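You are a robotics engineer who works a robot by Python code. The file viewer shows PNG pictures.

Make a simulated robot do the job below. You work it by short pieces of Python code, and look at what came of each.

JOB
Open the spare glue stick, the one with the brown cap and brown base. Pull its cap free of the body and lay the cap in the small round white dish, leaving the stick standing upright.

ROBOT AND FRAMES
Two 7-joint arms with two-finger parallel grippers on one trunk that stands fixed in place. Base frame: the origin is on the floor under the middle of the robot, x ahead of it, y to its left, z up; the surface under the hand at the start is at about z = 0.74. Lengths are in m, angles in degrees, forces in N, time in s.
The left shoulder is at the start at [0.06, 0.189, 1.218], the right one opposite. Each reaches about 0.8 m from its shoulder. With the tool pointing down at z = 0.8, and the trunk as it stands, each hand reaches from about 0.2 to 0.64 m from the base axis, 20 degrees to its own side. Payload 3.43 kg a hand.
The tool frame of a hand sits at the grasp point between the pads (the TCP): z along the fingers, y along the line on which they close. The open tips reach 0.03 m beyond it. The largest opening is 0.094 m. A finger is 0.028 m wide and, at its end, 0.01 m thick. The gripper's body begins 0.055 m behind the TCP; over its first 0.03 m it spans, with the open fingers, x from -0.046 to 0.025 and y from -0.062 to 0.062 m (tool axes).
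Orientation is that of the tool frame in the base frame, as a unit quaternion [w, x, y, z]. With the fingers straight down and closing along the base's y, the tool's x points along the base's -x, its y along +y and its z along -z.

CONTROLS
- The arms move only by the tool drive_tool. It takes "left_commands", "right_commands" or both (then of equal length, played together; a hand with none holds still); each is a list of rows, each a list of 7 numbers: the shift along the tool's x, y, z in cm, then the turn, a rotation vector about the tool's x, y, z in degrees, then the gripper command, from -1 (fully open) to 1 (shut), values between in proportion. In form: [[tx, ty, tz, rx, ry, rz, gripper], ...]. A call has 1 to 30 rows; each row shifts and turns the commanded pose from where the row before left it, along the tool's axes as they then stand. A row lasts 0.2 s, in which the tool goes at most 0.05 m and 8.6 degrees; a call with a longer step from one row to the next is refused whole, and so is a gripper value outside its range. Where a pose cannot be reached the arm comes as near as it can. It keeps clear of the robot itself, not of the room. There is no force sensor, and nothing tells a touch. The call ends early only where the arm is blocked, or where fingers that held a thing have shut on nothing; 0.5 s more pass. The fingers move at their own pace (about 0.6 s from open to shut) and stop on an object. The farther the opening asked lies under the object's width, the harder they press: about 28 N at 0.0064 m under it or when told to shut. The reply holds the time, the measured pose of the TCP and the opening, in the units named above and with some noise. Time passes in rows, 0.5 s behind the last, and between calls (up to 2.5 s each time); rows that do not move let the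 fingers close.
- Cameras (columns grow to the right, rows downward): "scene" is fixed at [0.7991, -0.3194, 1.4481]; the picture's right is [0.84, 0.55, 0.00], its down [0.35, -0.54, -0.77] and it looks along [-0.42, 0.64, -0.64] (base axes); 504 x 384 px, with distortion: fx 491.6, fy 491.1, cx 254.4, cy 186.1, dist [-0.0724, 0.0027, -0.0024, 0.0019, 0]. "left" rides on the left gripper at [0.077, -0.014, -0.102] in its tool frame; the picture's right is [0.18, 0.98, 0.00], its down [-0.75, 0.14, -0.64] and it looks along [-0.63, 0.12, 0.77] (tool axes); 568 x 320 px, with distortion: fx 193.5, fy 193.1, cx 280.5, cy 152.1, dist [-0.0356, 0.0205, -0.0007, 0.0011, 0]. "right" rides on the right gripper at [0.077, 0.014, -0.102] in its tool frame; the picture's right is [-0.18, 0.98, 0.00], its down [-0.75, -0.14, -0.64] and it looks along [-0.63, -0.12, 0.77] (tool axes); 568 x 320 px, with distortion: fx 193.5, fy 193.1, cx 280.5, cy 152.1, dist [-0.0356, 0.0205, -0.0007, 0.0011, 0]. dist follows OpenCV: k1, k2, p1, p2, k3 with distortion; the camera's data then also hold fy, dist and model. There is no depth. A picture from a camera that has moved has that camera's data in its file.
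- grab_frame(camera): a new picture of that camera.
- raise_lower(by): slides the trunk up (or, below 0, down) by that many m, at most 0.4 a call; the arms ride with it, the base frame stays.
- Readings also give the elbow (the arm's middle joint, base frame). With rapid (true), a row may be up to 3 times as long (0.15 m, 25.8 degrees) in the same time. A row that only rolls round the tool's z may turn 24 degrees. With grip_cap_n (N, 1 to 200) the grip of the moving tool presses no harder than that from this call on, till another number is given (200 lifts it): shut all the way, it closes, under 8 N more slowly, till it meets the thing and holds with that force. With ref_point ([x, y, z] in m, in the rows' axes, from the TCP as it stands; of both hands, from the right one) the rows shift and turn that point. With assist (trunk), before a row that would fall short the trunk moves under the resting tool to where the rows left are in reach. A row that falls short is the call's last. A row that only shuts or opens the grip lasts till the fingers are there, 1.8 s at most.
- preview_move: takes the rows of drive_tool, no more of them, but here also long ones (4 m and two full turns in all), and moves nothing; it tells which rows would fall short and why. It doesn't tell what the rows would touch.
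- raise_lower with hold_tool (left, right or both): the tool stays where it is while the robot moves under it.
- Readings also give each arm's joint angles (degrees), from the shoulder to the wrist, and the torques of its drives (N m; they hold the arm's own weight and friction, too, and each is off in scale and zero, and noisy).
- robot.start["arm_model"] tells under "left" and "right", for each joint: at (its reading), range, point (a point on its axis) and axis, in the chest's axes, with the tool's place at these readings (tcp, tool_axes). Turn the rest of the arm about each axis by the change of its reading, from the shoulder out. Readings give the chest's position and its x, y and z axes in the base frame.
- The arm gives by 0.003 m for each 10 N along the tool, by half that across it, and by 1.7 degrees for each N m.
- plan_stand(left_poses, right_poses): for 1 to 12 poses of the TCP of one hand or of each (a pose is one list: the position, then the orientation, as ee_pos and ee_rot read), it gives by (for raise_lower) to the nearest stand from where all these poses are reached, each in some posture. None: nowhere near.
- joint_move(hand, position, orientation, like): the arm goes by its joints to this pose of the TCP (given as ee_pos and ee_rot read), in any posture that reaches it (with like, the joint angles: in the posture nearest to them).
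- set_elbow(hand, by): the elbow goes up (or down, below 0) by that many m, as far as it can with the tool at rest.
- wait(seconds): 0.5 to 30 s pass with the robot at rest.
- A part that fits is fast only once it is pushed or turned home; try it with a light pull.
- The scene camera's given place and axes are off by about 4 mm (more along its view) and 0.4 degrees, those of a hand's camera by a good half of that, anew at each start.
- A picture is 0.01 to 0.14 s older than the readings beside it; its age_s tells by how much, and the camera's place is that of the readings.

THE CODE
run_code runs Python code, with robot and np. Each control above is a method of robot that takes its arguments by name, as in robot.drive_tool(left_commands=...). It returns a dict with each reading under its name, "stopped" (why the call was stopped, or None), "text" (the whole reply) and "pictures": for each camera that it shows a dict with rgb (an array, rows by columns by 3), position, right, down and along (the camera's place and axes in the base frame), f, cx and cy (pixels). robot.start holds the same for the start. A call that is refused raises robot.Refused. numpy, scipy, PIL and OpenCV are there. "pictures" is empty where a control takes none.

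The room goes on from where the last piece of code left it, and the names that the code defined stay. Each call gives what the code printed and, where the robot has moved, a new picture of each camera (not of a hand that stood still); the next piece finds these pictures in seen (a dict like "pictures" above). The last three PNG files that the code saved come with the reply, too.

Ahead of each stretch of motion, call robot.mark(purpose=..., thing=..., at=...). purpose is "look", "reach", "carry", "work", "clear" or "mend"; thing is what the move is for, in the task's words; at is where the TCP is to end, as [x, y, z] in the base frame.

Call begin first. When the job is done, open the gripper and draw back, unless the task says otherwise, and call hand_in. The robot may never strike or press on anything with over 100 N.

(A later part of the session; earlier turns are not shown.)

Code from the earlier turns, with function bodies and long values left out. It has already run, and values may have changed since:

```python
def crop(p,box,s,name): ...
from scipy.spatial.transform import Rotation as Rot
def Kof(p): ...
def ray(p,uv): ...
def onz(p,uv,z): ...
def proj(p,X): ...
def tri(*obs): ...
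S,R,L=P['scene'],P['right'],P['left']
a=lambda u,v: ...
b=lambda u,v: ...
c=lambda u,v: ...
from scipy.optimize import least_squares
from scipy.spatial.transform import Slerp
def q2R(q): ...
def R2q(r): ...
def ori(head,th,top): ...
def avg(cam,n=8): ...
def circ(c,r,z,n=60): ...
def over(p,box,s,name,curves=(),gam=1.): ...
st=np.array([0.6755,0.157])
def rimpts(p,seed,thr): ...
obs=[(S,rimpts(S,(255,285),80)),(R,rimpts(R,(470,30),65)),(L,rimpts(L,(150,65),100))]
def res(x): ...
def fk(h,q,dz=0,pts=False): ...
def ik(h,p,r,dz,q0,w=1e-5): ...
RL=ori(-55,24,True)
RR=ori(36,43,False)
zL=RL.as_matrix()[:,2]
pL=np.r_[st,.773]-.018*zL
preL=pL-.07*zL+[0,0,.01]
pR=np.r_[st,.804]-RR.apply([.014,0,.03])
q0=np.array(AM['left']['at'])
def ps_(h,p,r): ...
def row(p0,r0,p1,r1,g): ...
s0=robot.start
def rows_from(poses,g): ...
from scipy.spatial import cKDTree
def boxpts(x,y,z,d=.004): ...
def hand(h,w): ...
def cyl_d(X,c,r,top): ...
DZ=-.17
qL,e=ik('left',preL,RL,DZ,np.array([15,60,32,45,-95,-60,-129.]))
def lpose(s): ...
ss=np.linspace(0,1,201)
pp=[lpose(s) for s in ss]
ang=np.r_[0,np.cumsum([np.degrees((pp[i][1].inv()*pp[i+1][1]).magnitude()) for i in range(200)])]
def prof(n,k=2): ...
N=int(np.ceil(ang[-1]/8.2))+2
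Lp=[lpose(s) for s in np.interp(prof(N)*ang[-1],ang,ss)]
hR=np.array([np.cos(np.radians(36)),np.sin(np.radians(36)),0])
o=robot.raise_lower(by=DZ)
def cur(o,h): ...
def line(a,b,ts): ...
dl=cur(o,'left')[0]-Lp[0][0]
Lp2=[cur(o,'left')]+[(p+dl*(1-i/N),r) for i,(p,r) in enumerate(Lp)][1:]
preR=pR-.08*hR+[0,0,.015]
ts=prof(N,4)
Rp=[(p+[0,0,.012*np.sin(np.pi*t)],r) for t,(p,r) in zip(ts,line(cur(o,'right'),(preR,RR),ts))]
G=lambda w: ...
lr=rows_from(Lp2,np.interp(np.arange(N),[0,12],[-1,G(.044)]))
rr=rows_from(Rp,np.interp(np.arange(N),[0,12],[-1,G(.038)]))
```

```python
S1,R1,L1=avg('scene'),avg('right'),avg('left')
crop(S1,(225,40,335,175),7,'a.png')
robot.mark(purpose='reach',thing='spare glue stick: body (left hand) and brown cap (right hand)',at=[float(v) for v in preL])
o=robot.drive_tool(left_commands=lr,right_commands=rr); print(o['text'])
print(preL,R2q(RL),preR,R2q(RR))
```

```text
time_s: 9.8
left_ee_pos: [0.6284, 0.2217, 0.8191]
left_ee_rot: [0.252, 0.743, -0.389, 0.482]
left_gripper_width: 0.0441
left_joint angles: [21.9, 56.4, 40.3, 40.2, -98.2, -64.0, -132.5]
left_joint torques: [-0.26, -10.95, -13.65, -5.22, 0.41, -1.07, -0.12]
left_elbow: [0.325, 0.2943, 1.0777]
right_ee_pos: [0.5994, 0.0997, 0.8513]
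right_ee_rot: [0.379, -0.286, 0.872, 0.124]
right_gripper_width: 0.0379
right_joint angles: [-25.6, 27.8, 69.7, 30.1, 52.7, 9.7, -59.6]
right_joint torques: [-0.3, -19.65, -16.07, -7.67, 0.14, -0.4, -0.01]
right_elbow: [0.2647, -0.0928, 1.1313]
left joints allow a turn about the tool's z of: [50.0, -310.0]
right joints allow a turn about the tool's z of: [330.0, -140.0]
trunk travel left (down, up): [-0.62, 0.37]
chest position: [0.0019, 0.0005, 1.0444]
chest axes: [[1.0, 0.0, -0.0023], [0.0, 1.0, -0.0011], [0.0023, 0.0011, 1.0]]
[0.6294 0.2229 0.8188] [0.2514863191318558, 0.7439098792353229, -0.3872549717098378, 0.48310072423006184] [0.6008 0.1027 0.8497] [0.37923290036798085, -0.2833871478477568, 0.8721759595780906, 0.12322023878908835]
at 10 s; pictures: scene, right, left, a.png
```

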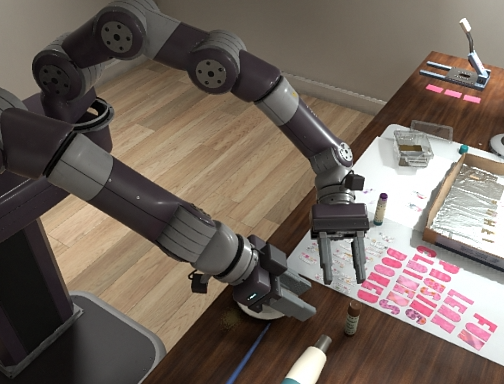

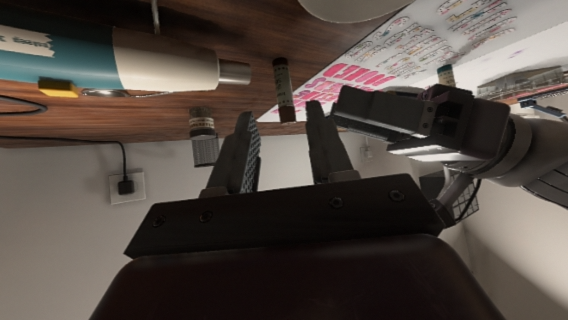

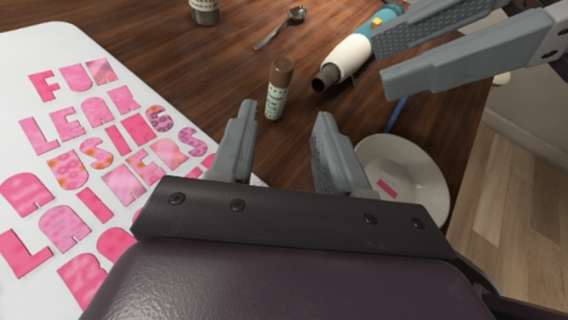

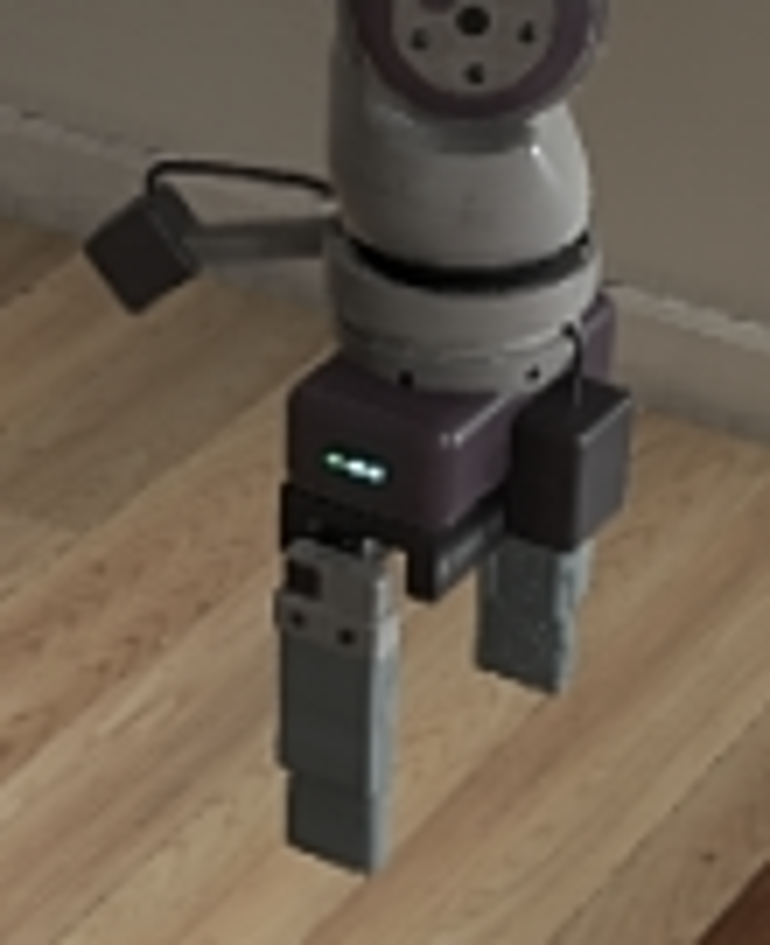

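```python
S2,R2,L2=avg('scene'),avg('right'),avg('left')
o2=o
def fing(h,o,w=None):
    p,r=cur(o,h); w=o[h+'_gripper_width'] if w is None else w; cs=[]
    for s in (1,-1):
        cs.append(r.apply([[.014,s*w/2,-.03],[.014,s*w/2,.03],[-.014,s*w/2,.03],[-.014,s*w/2,-.03]])+p)
        cs.append(r.apply([[.014,s*w/2,.03],[.014,s*(w/2+.01),.03],[-.014,s*(w/2+.01),.03],[-.014,s*w/2,.03]])+p)
    return cs
cs=[circ(st,.01,z) for z in (.745,.752,.801,.8216)]+fing('left',o)+fing('right',o)
over(R2,(220,45,370,150),8,'a.png',cs,.55); over(L2,(225,10,425,150),7,'b.png',cs,.7); over(S2,(260,240,390,350),8,'c.png',cs,.7)
```

```text
at 10 s; pictures: a.png, b.png, c.png
```

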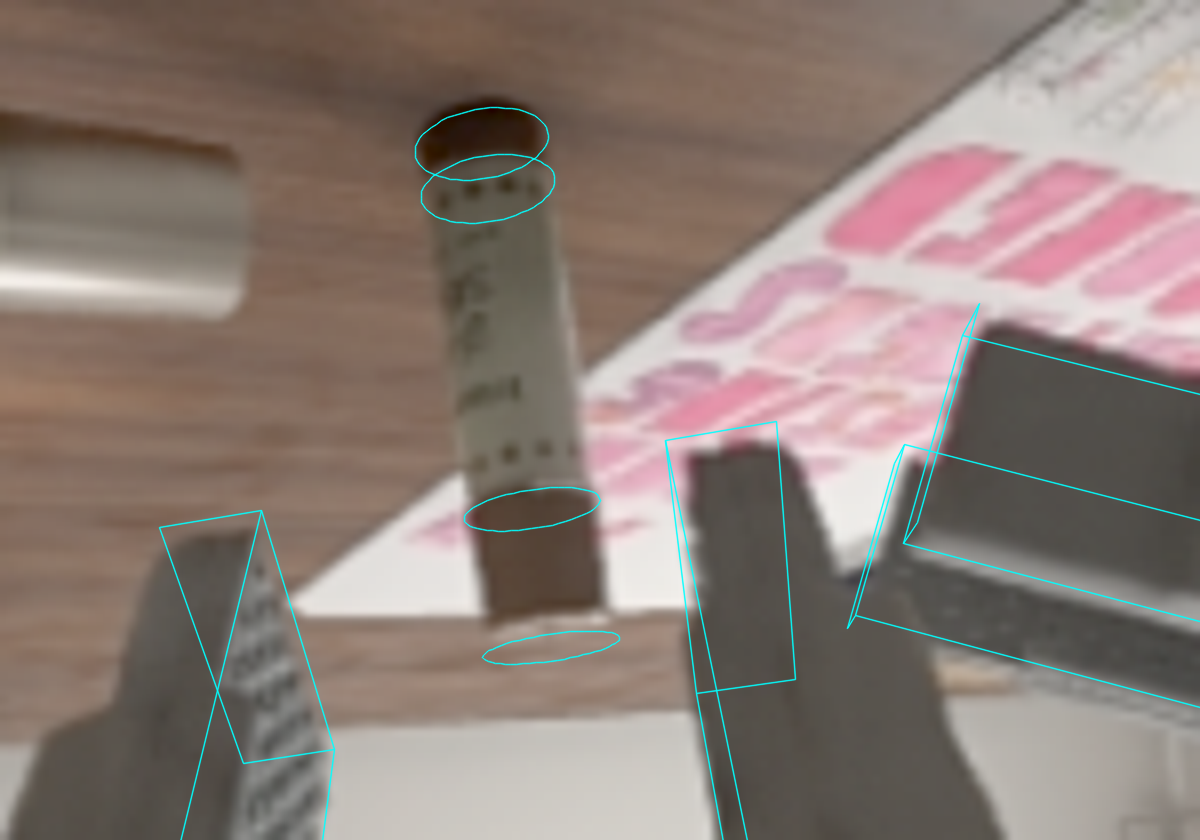

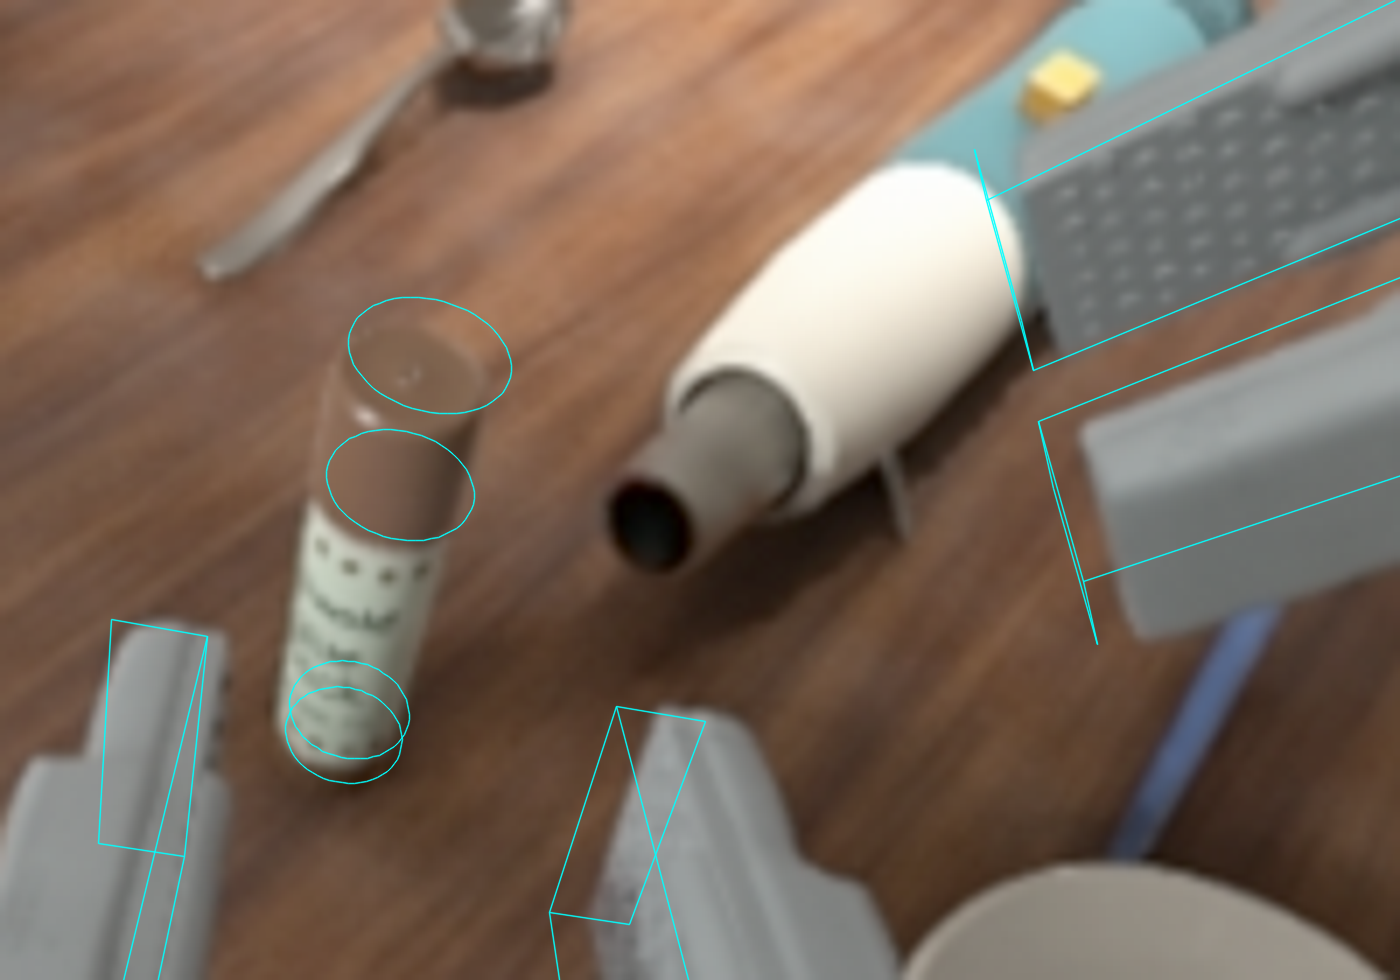

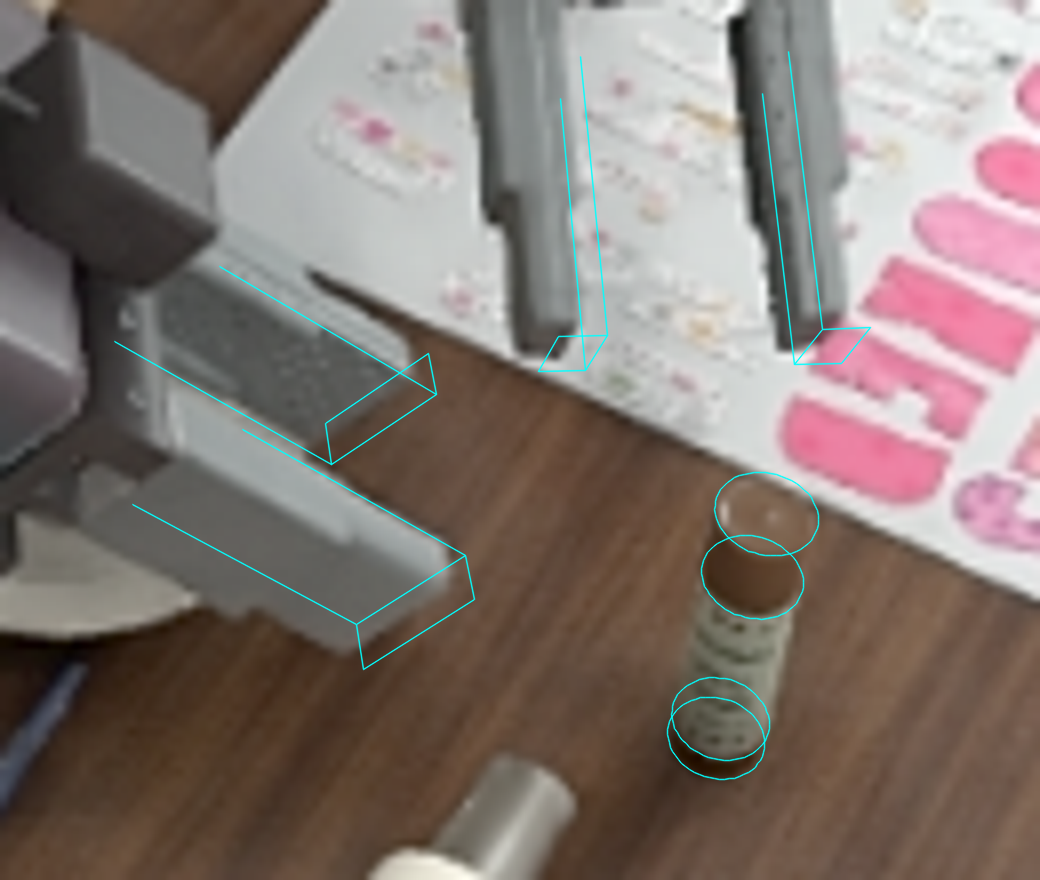

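```python
def adj(p,x):
    q=dict(p); M=np.array([p['right'],p['down'],p['along']]).T
    q['position']=np.array(p['position'])+M@x[:3]; M2=M@Rot.from_rotvec(x[3:6]).as_matrix()
    q['right'],q['down'],q['along']=M2.T; return q
ra=lambda u,v:np.array((220+u/8-.5,45+v/8-.5)); la=lambda u,v:np.array((225+u/7-.5,10+v/7-.5)); sa=lambda u,v:np.array((260+u/8-.5,240+v/8-.5))
rb=lambda u,v:np.array((415+u/16-.5,105+v/16-.5)); sb=lambda u,v:np.array((330+u/16-.5,290+v/16-.5))
def T(h,v): p,r=cur(o2,h); return p+r.apply(v)
known=[('R',R2,T('right',[.014,0,.03]),(1.0,1.7)),('L',L2,T('left',[.014,0,.03]),(4.3,-.5)),
       ('S',S2,T('left',[0,0,.03]),(-3.1,-1.5)),('S',S2,T('right',[0,0,.03]),(-2.7,-1.3)),
       ('R',R2,T('left',[0,.022,.03]),(1.0,1.7)),('L',L2,T('right',[0,0,.03]),(5.2,-1.3))]
def near(p,c,r,z):
    d=np.array(p['position'][:2])-c; return np.r_[c+r*d/np.linalg.norm(d),z]
feats=[[('S',S,a(293,630)),('R',R,b(413,230)),('L',L,c(393,224)),('L',L2,(387,188)),('L',L1,(119.5,111))],
       [('S',S,a(584,545)),('R',R,b(625,376))],[('S',S,a(553,372)),('L',L,c(768,320))],
       [('S',S,a(790,632)),('R',R,b(533,568)),('R',R2,ra(915,197))],
       [('L',L2,la(650,525)),('L',L,c(338,486)),('R',R2,ra(240,235))]]
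def res(x):
    C={'S':x[0:6],'R':x[6:12],'L':x[12:18]}; cxy=x[18:20]; zb,zk,zs,zt=x[20:24]; r=.0095; e=[]
    for k,sg in (('S',.004),('R',.0025),('L',.0025)): e+=list(C[k][:3]/sg)+list(C[k][3:]/np.radians(sg*100))
    for k,p,X,d in known: e+=list((proj(adj(p,C[k]),X)[0]-proj(p,X)[0]-d)/.6)
    for k,p,top,seam,knob,bot in (('R',R2,None,ra(529,489),ra(484,153),ra(479,98)),('L',L2,la(411,370),la(373,547),la(328,768),None),
                                  ('S',S,sb(410,232),sb(370,424),sb(308,715),sb(302,752)),('R',R,rb(632,618),rb(478,480),rb(222,252),rb(200,236))):
        q=adj(p,C[k])
        if top is not None: e+=list((proj(q,np.r_[cxy,zt])[0]-top)/.6)
        else: e+=list((proj(q,near(q,cxy,r,zt))[0]-ra(547,614))/.6)
        for uv,z in ((seam,zs),(knob,zk),(bot,zb)):
            if uv is not None: e+=list((proj(q,near(q,cxy,r,z))[0]-uv)/.7)
    for i,fs in enumerate(feats):
        for k,p,uv in fs: e+=list((proj(adj(p,C[k]),x[24+3*i:27+3*i])[0]-uv)/.8)
    return np.array(e)
x0=np.r_[np.zeros(18),st,.745,.752,.801,.82,np.concatenate([tri(*[(p,uv) for k,p,uv in fs])[0] for fs in feats])]
f=least_squares(res,x0,loss='soft_l1',x_scale=.003); x=f.x
print(x[:18].reshape(3,6)); print('stick',x[18:24]); print(x[24:].reshape(-1,3)); print(np.std(f.fun),np.sqrt(np.diag(np.linalg.inv(f.jac.T@f.jac)))[18:24])
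CAL={'scene':x[:6],'right':x[6:12],'left':x[12:18]}; st=x[18:20].copy(); zb,zk,zs,zt=x[20:24]
cs=[circ(st,.0095,z) for z in x[20:24]]+fing('left',o)+fing('right',o)
over(adj(R2,CAL['right']),(220,45,370,150),8,'a.png',cs,.55); over(adj(L2,CAL['left']),(225,10,425,150),7,'b.png',cs,.7)
obs2=[(adj(p,CAL[k]),pts) for (p,pts),k in zip(obs,('scene','right','left'))]
fd=least_squares(lambda x:np.concatenate([[np.linalg.norm(onz(p,u,x[2])[:2]-x[:2])-x[3] for u in pts[::4]] for p,pts in obs2]),[.527,.14,.77,.055],loss='soft_l1',f_scale=.002); print('dish',fd.x,np.std(fd.fun))
```

```text
[[ 0.0016  0.0012 -0.0005 -0.0004  0.0043  0.0053]
 [ 0.0002 -0.0017  0.0007 -0.0012 -0.0055  0.0015]
 [-0.0034 -0.0004  0.003   0.0011  0.0003  0.005 ]]
stick [0.6796 0.1593 0.7397 0.7471 0.7974 0.8167]
[[0.5291 0.1468 0.748 ]
 [0.5965 0.241  0.7422]
 [0.5474 0.3114 0.7434]
 [0.6761 0.2459 0.7404]
 [0.6585 0.1084 0.7722]]
0.5083845036168183 [0.0005 0.0005 0.0011 0.001  0.0008 0.0006]
dish [0.5299 0.1389 0.7656 0.0537] 0.0006244981667585875
at 10 s; pictures: a.png, b.png
```

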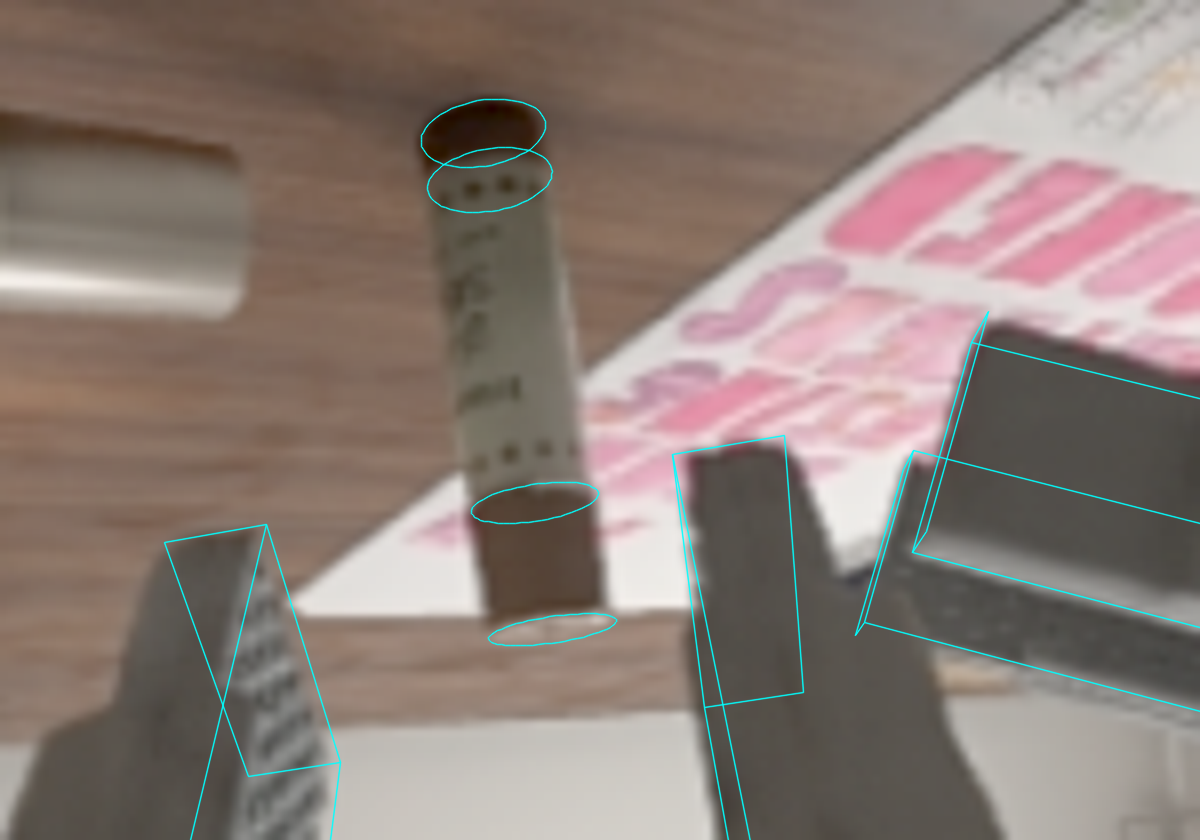

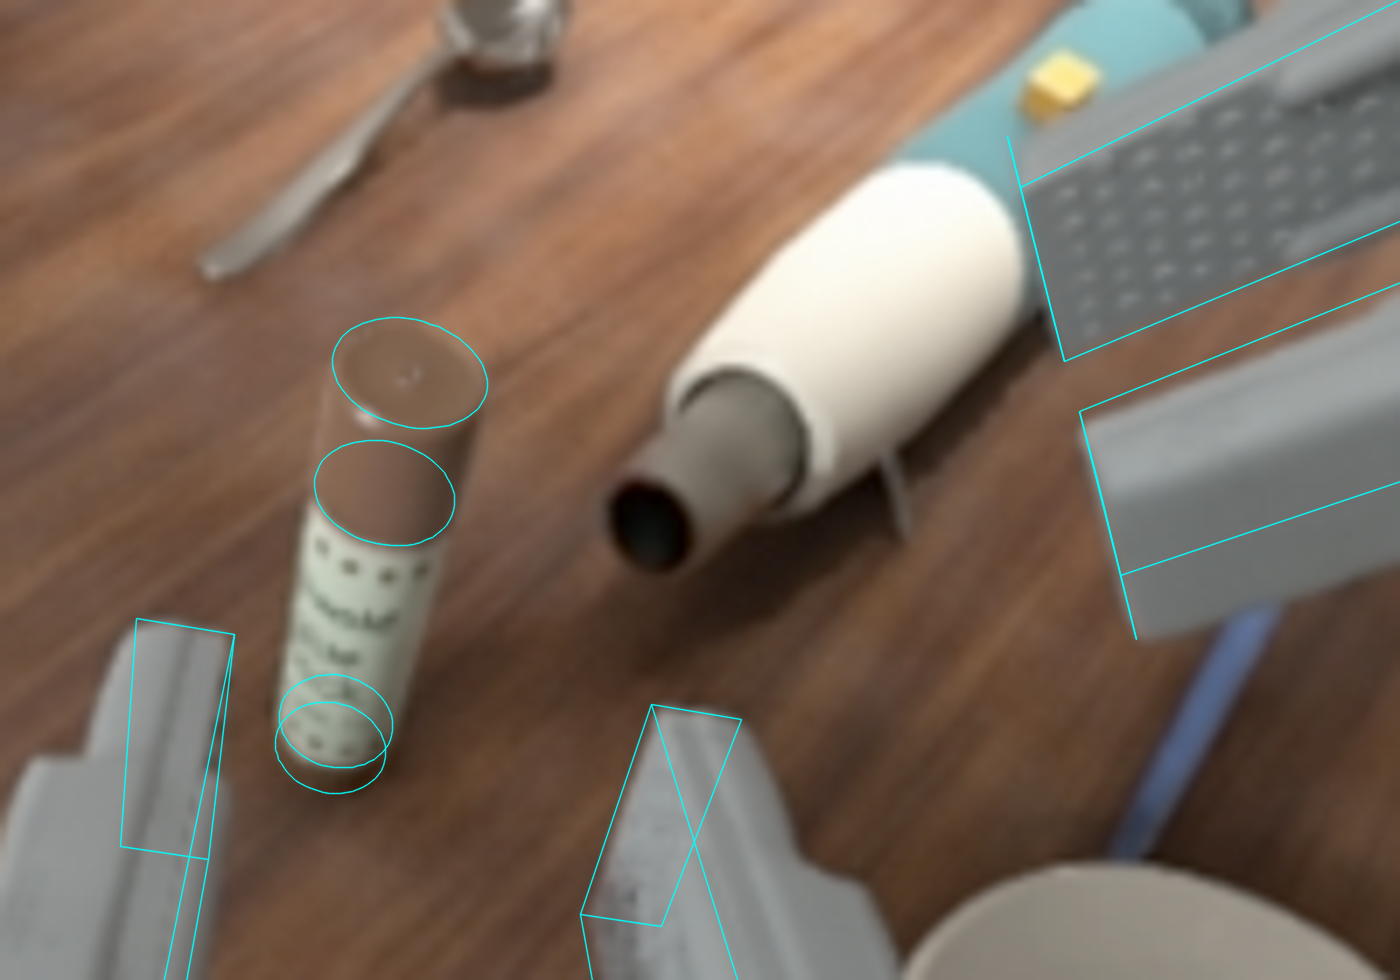

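```python
pL=np.r_[st,.7665]-.016*zL
pR=np.r_[st,.799]+.003*hR-RR.apply([.014,0,.03])
print('gap',cKDTree(RL.apply(hand('left',.02))+pL).query(RR.apply(hand('right',.038))+pR)[0].min())
lr=rows_from(line(cur(o,'left'),(pL,RL),prof(7)),G(.044))
print(robot.preview_move(left_commands=lr)['text'])
robot.mark(purpose='reach',thing='body of the brown glue stick',at=[float(v) for v in pL])
o=robot.drive_tool(left_commands=lr); print(o['text']); print(pL,R2q(RL))
def look(cs=()):
    global Sn,Rn,Ln
    Sn,Rn,Ln=[adj(avg(k,5),CAL[k]) for k in ('scene','right','left')]
    cs=list(cs)
    over(Rn,(200,20,400,170),6,'a.png',cs,.55); over(Ln,(200,30,400,200),6,'b.png',cs,.7); over(Sn,(230,230,410,360),6,'c.png',cs,.7)
stc=[circ(st,.0098,z) for z in (zb,zk,zs,zt)]
look(stc+fing('left',o))
```

```text
gap 0.007473877067178891
every row is in reach
time_s: 11.7
left_ee_pos: [0.6713, 0.1712, 0.7741]
left_ee_rot: [0.251, 0.745, -0.386, 0.483]
left_gripper_width: 0.0441
left_joint angles: [14.9, 73.4, 30.2, 29.3, -95.5, -59.4, -127.1]
left_joint torques: [-0.93, -12.45, -13.56, -5.23, 0.58, -0.76, -0.11]
left_elbow: [0.3491, 0.2662, 1.0171]
right_ee_pos: [0.5995, 0.0997, 0.8512]
right_ee_rot: [0.379, -0.286, 0.872, 0.124]
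right_gripper_width: 0.0379
right_joint angles: [-25.7, 27.7, 69.6, 30.2, 52.6, 9.7, -59.6]
right_joint torques: [0.22, -19.95, -16.08, -7.46, 0.09, -0.33, 0.01]
right_elbow: [0.2625, -0.0933, 1.1319]
left joints allow a turn about the tool's z of: [50.0, -300.0]
trunk travel left (down, up): [-0.62, 0.37]
chest position: [0.0021, 0.0004, 1.0444]
chest axes: [[1.0, 0.0, -0.0025], [0.0, 1.0, -0.001], [0.0025, 0.001, 1.0]]
[0.6712 0.1712 0.773 ] [0.2514863191318558, 0.7439098792353229, -0.3872549717098378, 0.48310072423006184]
at 12 s; pictures: scene, left, a.png, b.png, c.png
```

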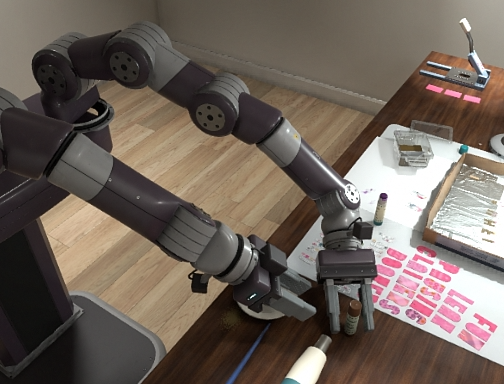

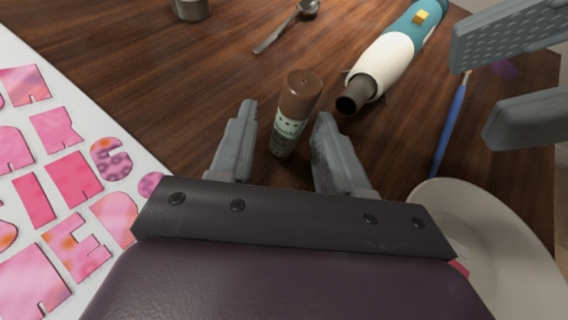

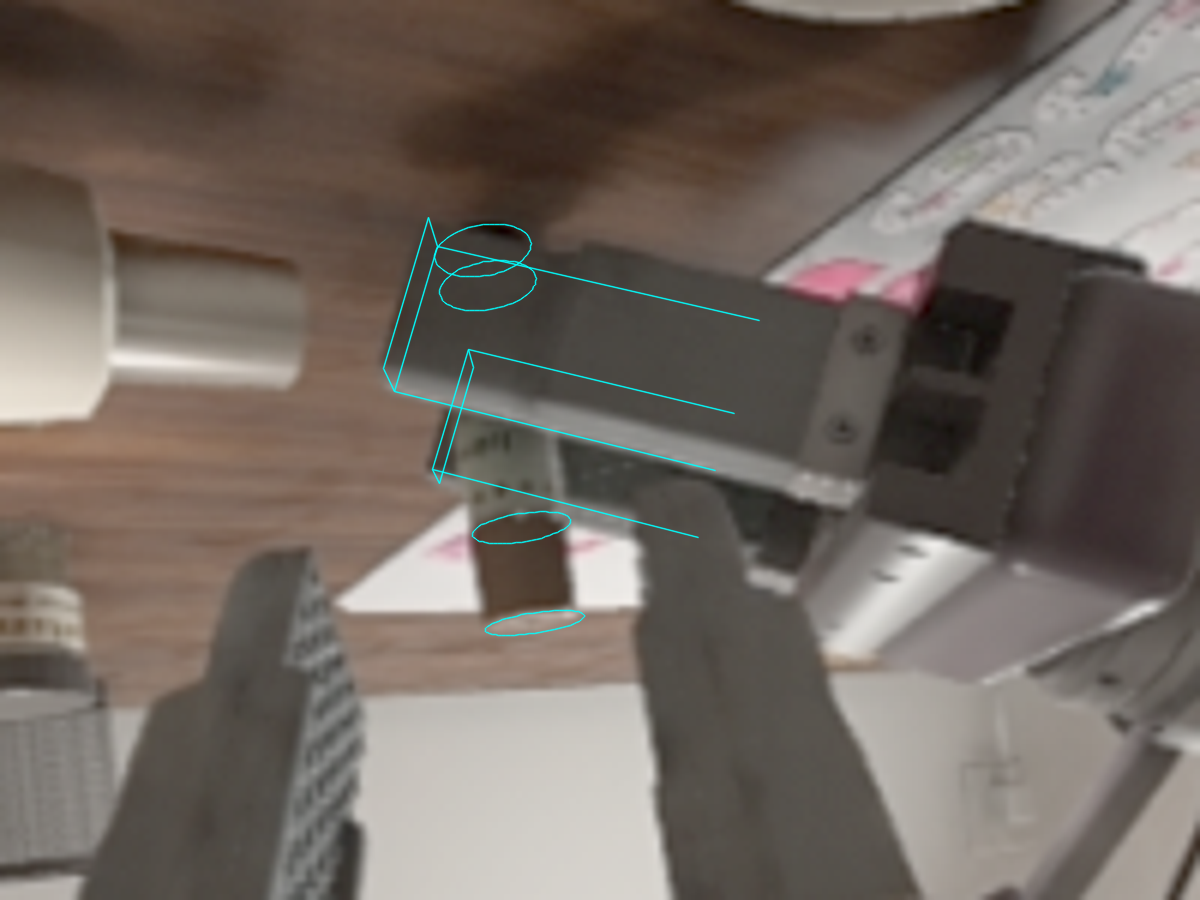

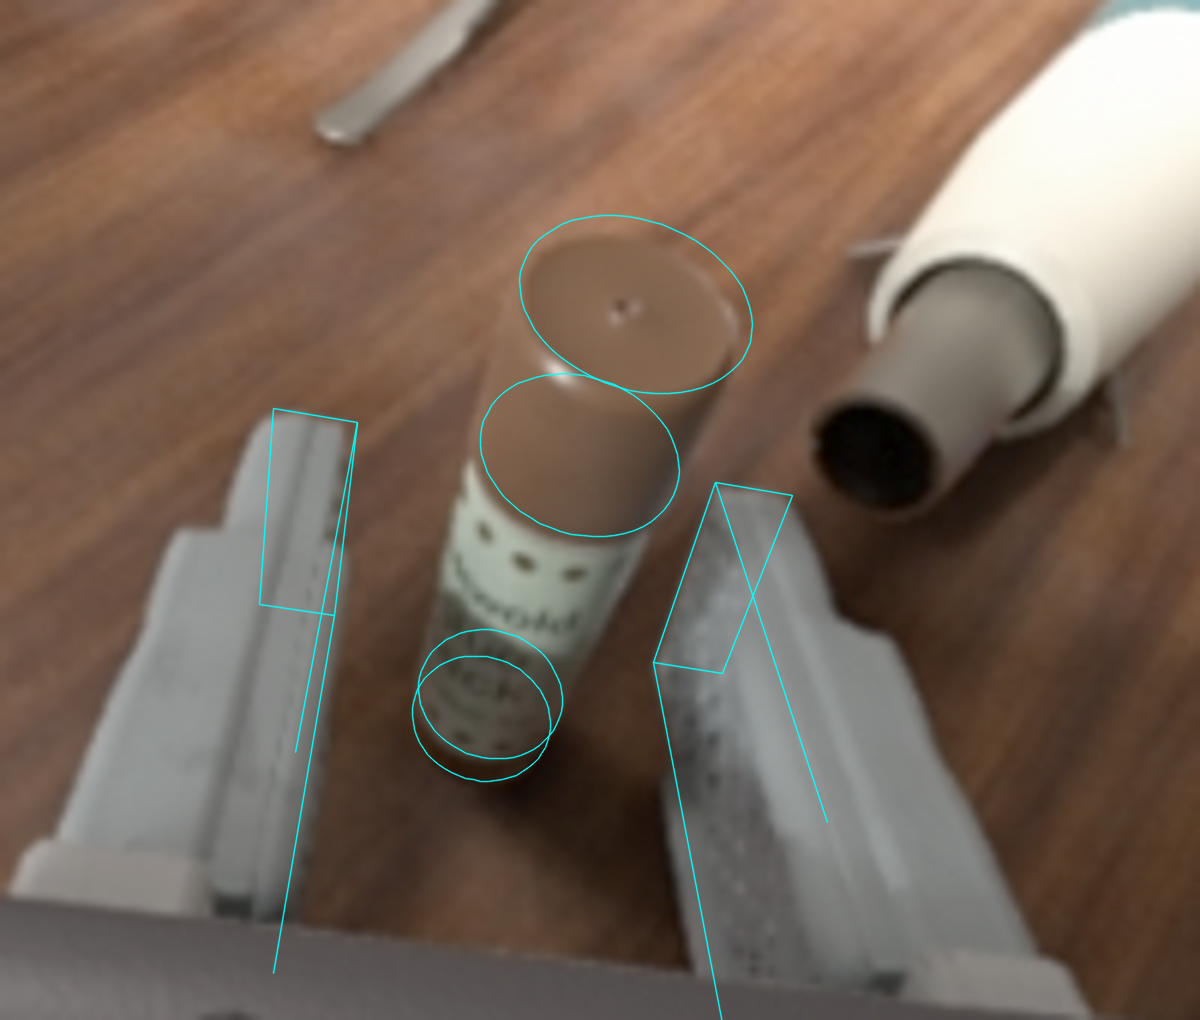

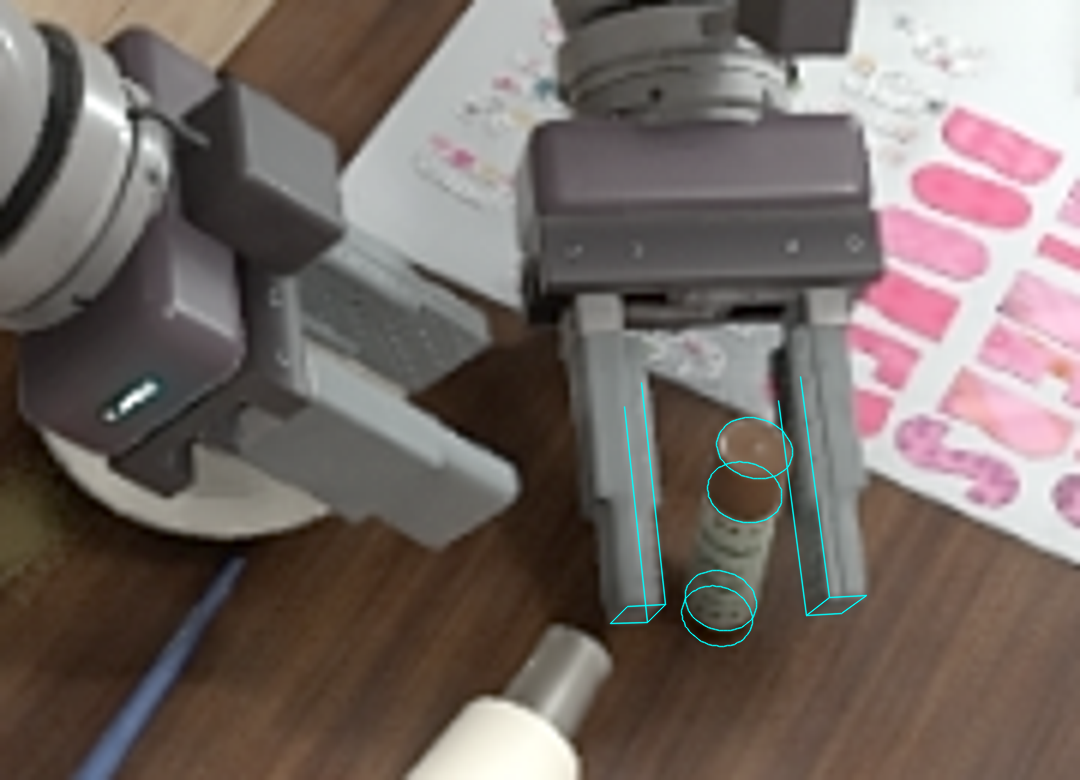

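```python
robot.mark(purpose='reach',thing='body of the brown glue stick',at=[float(v) for v in pL])
o=robot.drive_tool(left_commands=[[0,0,0,0,0,0,g] for g in (G(.03),G(.02),1)]); print(o['text'])
def bez(a,ctrl,b,ts):
    sl=Slerp([0,1],Rot.concatenate([a[1],b[1]])); out=[]
    for t in ts:
        q=[a[0]]+list(ctrl)+[b[0]]
        while len(q)>1: q=[q[i]*(1-t)+q[i+1]*t for i in range(len(q)-1)]
        out.append((q[0],sl(min(t,1))))
    return out
Rp=bez(cur(o,'right'),[pR+[0,0,.026]-.012*hR],(pR,RR),prof(8))
tL=cKDTree(cur(o,'left')[1].apply(np.vstack([hand('left',.02),boxpts((-.016,.016),(-.028,.028),(-.055,.008),.002)]))+cur(o,'left')[0])
for p,r in Rp: print(p,tL.query(r.apply(hand('right',.035))+p)[0].min())
print(robot.preview_move(right_commands=rows_from(Rp,G(.034)))['text'])
look(stc)
```

```text
time_s: 13.0
left_ee_pos: [0.6727, 0.1705, 0.7752]
left_ee_rot: [0.25, 0.745, -0.385, 0.484]
left_gripper_width: 0.0174
left_joint angles: [15.0, 73.2, 30.4, 29.4, -95.4, -59.4, -127.3]
left_joint torques: [0.46, -11.32, -13.69, -5.63, 0.37, -0.66, -0.14]
left_elbow: [0.3507, 0.2651, 1.0207]
right_ee_pos: [0.5994, 0.0997, 0.8513]
right_ee_rot: [0.379, -0.286, 0.872, 0.124]
right_gripper_width: 0.0379
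right_joint angles: [-25.7, 27.8, 69.6, 30.1, 52.6, 9.7, -59.6]
right_joint torques: [-0.12, -20.0, -16.1, -7.22, 0.12, -0.34, 0.0]
right_elbow: [0.2671, -0.0915, 1.1311]
left joints allow a turn about the tool's z of: [50.0, -300.0]
trunk travel left (down, up): [-0.62, 0.37]
chest position: [0.002, 0.0004, 1.0444]
chest axes: [[1.0, 0.0, -0.0024], [0.0, 1.0, -0.0009], [0.0024, 0.0009, 1.0]]
[0.5994 0.0997 0.8513] 0.0322877231229011
[0.6062 0.1048 0.8517] 0.02890534769233909
[0.6189 0.1143 0.8519] 0.025256752503885063
[0.6354 0.1266 0.8509] 0.02461016710251307
[0.649  0.1367 0.8481] 0.01617684156263915
[0.6596 0.1446 0.8437] 0.01195794706174835
[0.6672 0.1503 0.8375] 0.006318387320673046
[0.6707 0.1528 0.8325] 0.0018295718010043864
[0.672  0.1537 0.8297] 0.0004181149649457131
every row is in reach
at 13 s; pictures: scene, left, a.png, b.png, c.png
```

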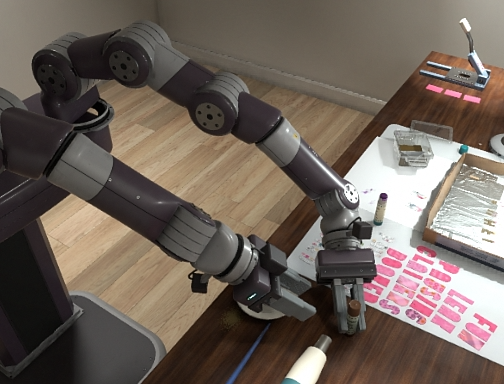

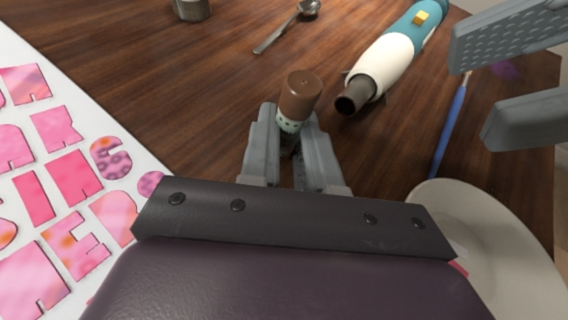

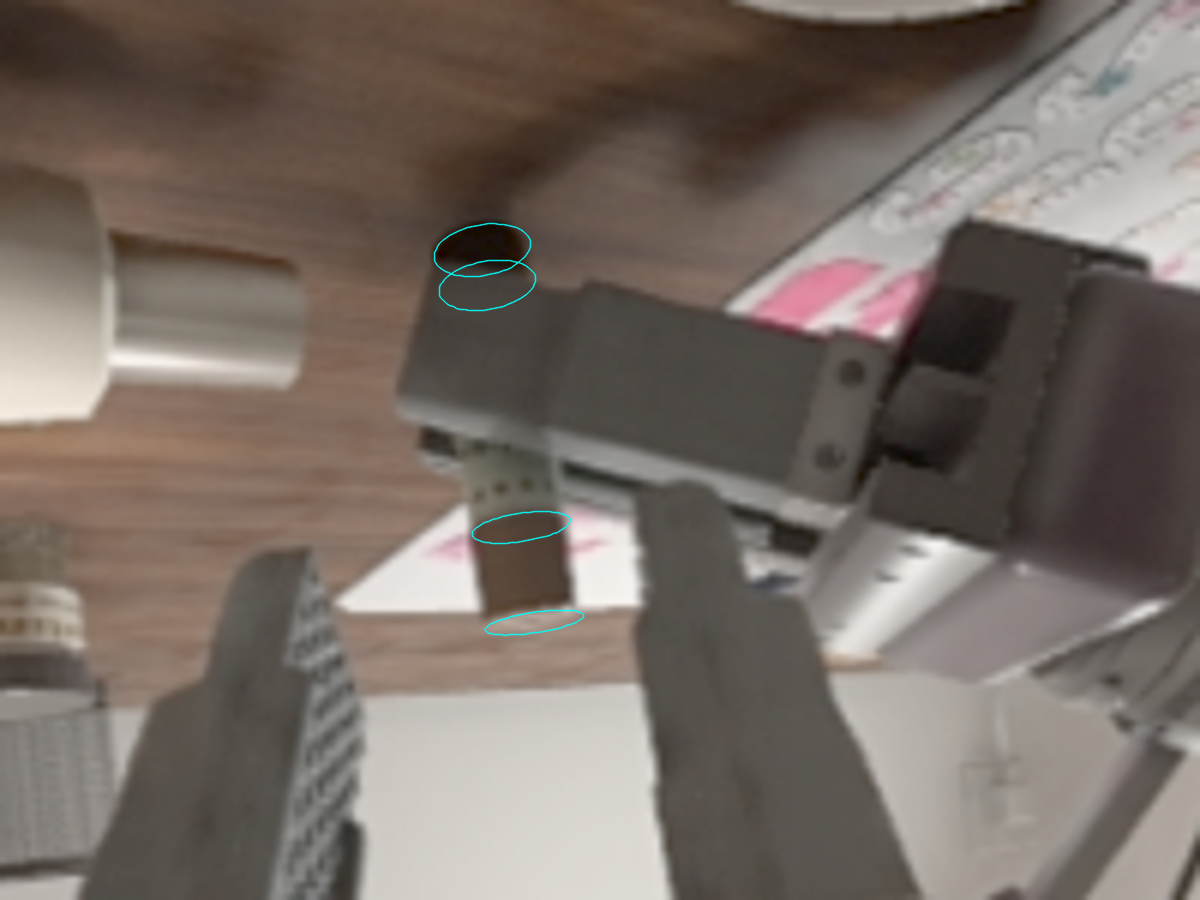

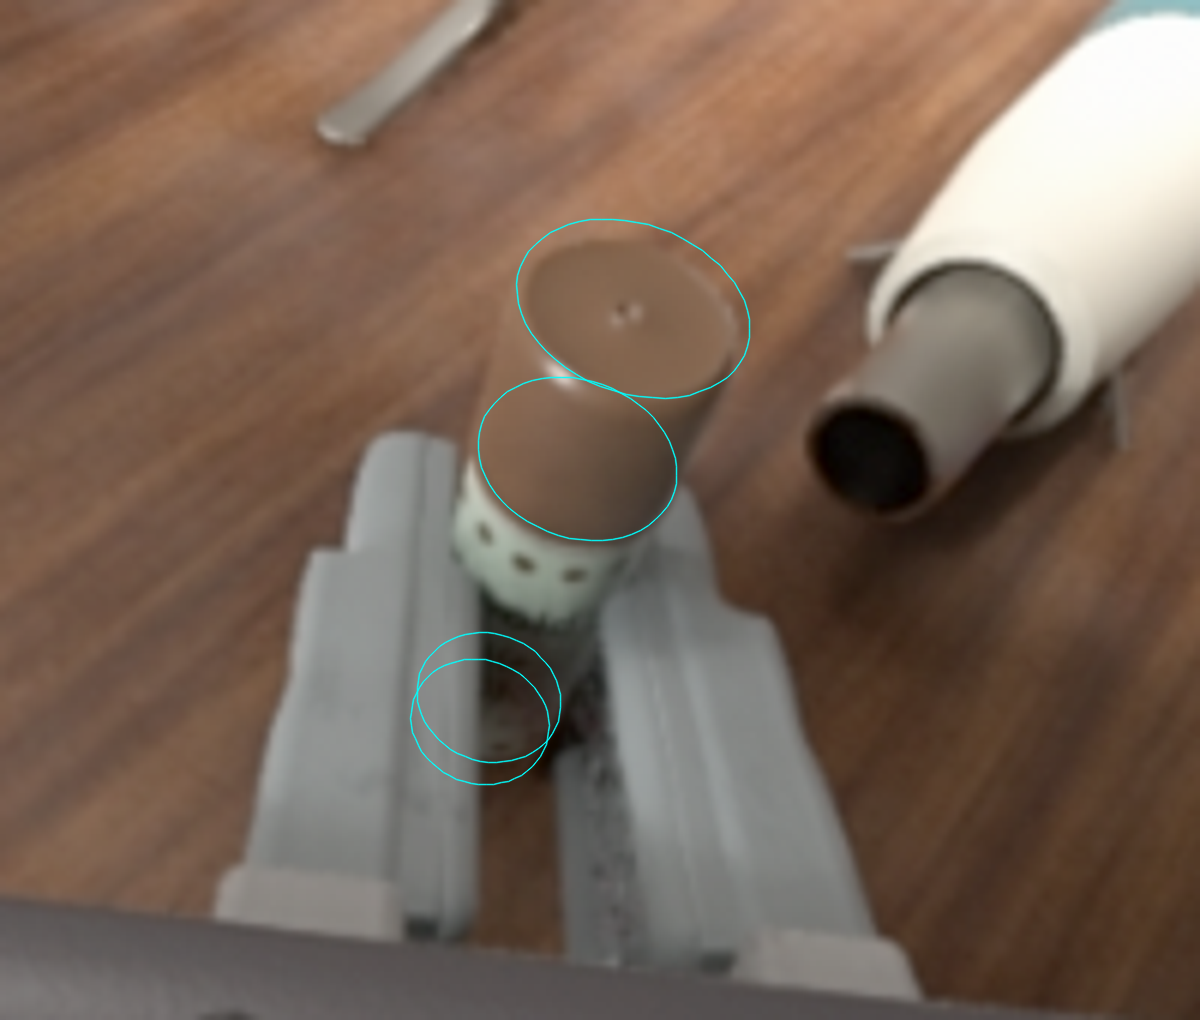

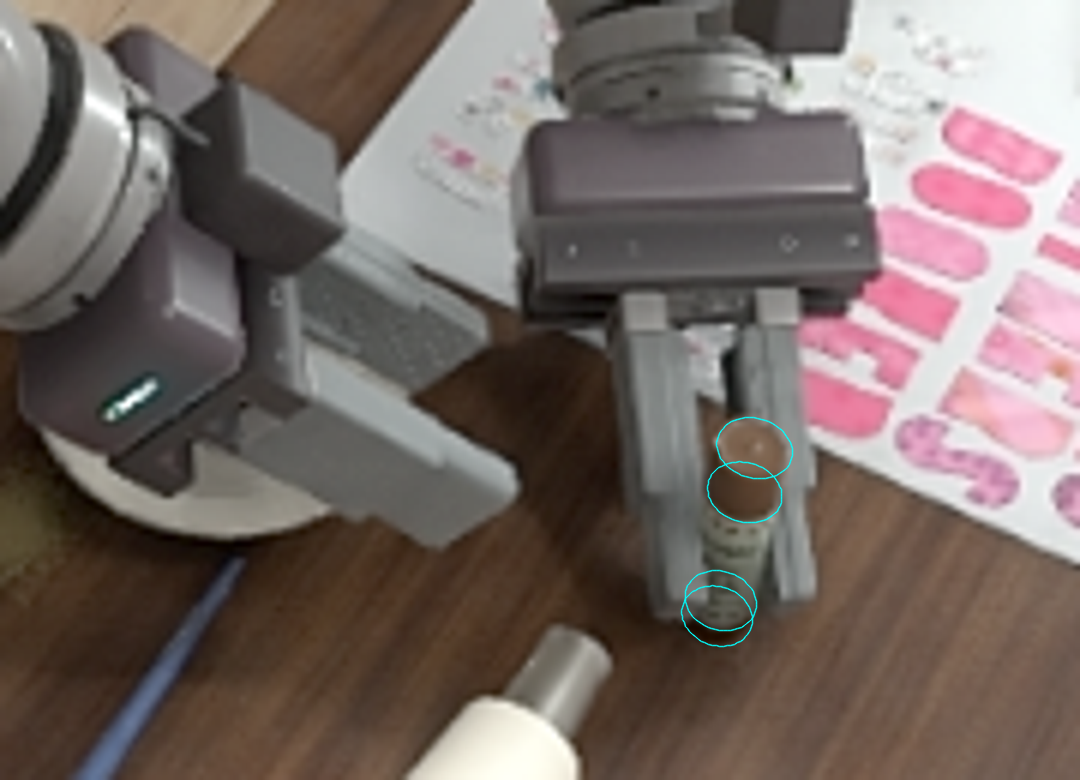

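```python
pl,rl=cur(o,'left')
tL=cKDTree(rl.apply(np.vstack([hand('left',.018),boxpts((-.016,.016),(.009,.028),(-.055,.008),.002),boxpts((-.016,.016),(-.028,-.009),(-.055,.008),.002)]))+pl)
pR=np.r_[st,.799]+.003*hR-RR.apply([.014,0,.03])
Rp=bez(cur(o,'right'),[pR+[0,0,.026]-.012*hR],(pR,RR),prof(8))
gap=min(tL.query(r.apply(hand('right',.033))+p)[0].min() for p,r in Rp); print(gap)
assert gap>.003
robot.mark(purpose='reach',thing='brown cap of the glue stick',at=[float(v) for v in pR])
o=robot.drive_tool(right_commands=rows_from(Rp,G(.033))); print(o['text']); print(pR)
look(stc+fing('right',o))
```

```text
0.004788276607940301
time_s: 14.9
left_ee_pos: [0.6728, 0.1709, 0.7751]
left_ee_rot: [0.25, 0.745, -0.385, 0.484]
left_gripper_width: 0.0174
left_joint angles: [15.0, 74.0, 30.1, 29.0, -95.4, -59.5, -127.4]
left_joint torques: [-0.29, -11.35, -13.21, -5.09, 0.35, -0.62, -0.16]
left_elbow: [0.3507, 0.2651, 1.0207]
right_ee_pos: [0.6743, 0.1561, 0.8295]
right_ee_rot: [0.379, -0.282, 0.873, 0.122]
right_gripper_width: 0.0332
right_joint angles: [-27.6, 65.4, 22.9, 33.7, 28.5, 12.6, -33.6]
right_joint torques: [0.15, -26.03, -16.06, -8.17, 0.2, -0.6, -0.04]
right_elbow: [0.3308, -0.0499, 1.0842]
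right joints allow a turn about the tool's z of: [220.0, -150.0]
trunk travel left (down, up): [-0.62, 0.37]
chest position: [0.0018, 0.0012, 1.0475]
chest axes: [[1.0, 0.0, -0.0027], [0.0, 1.0, -0.0011], [0.0027, 0.0011, 1.0]]
[0.672  0.1537 0.8297]
at 15 s; pictures: scene, right, a.png, b.png, c.png
```

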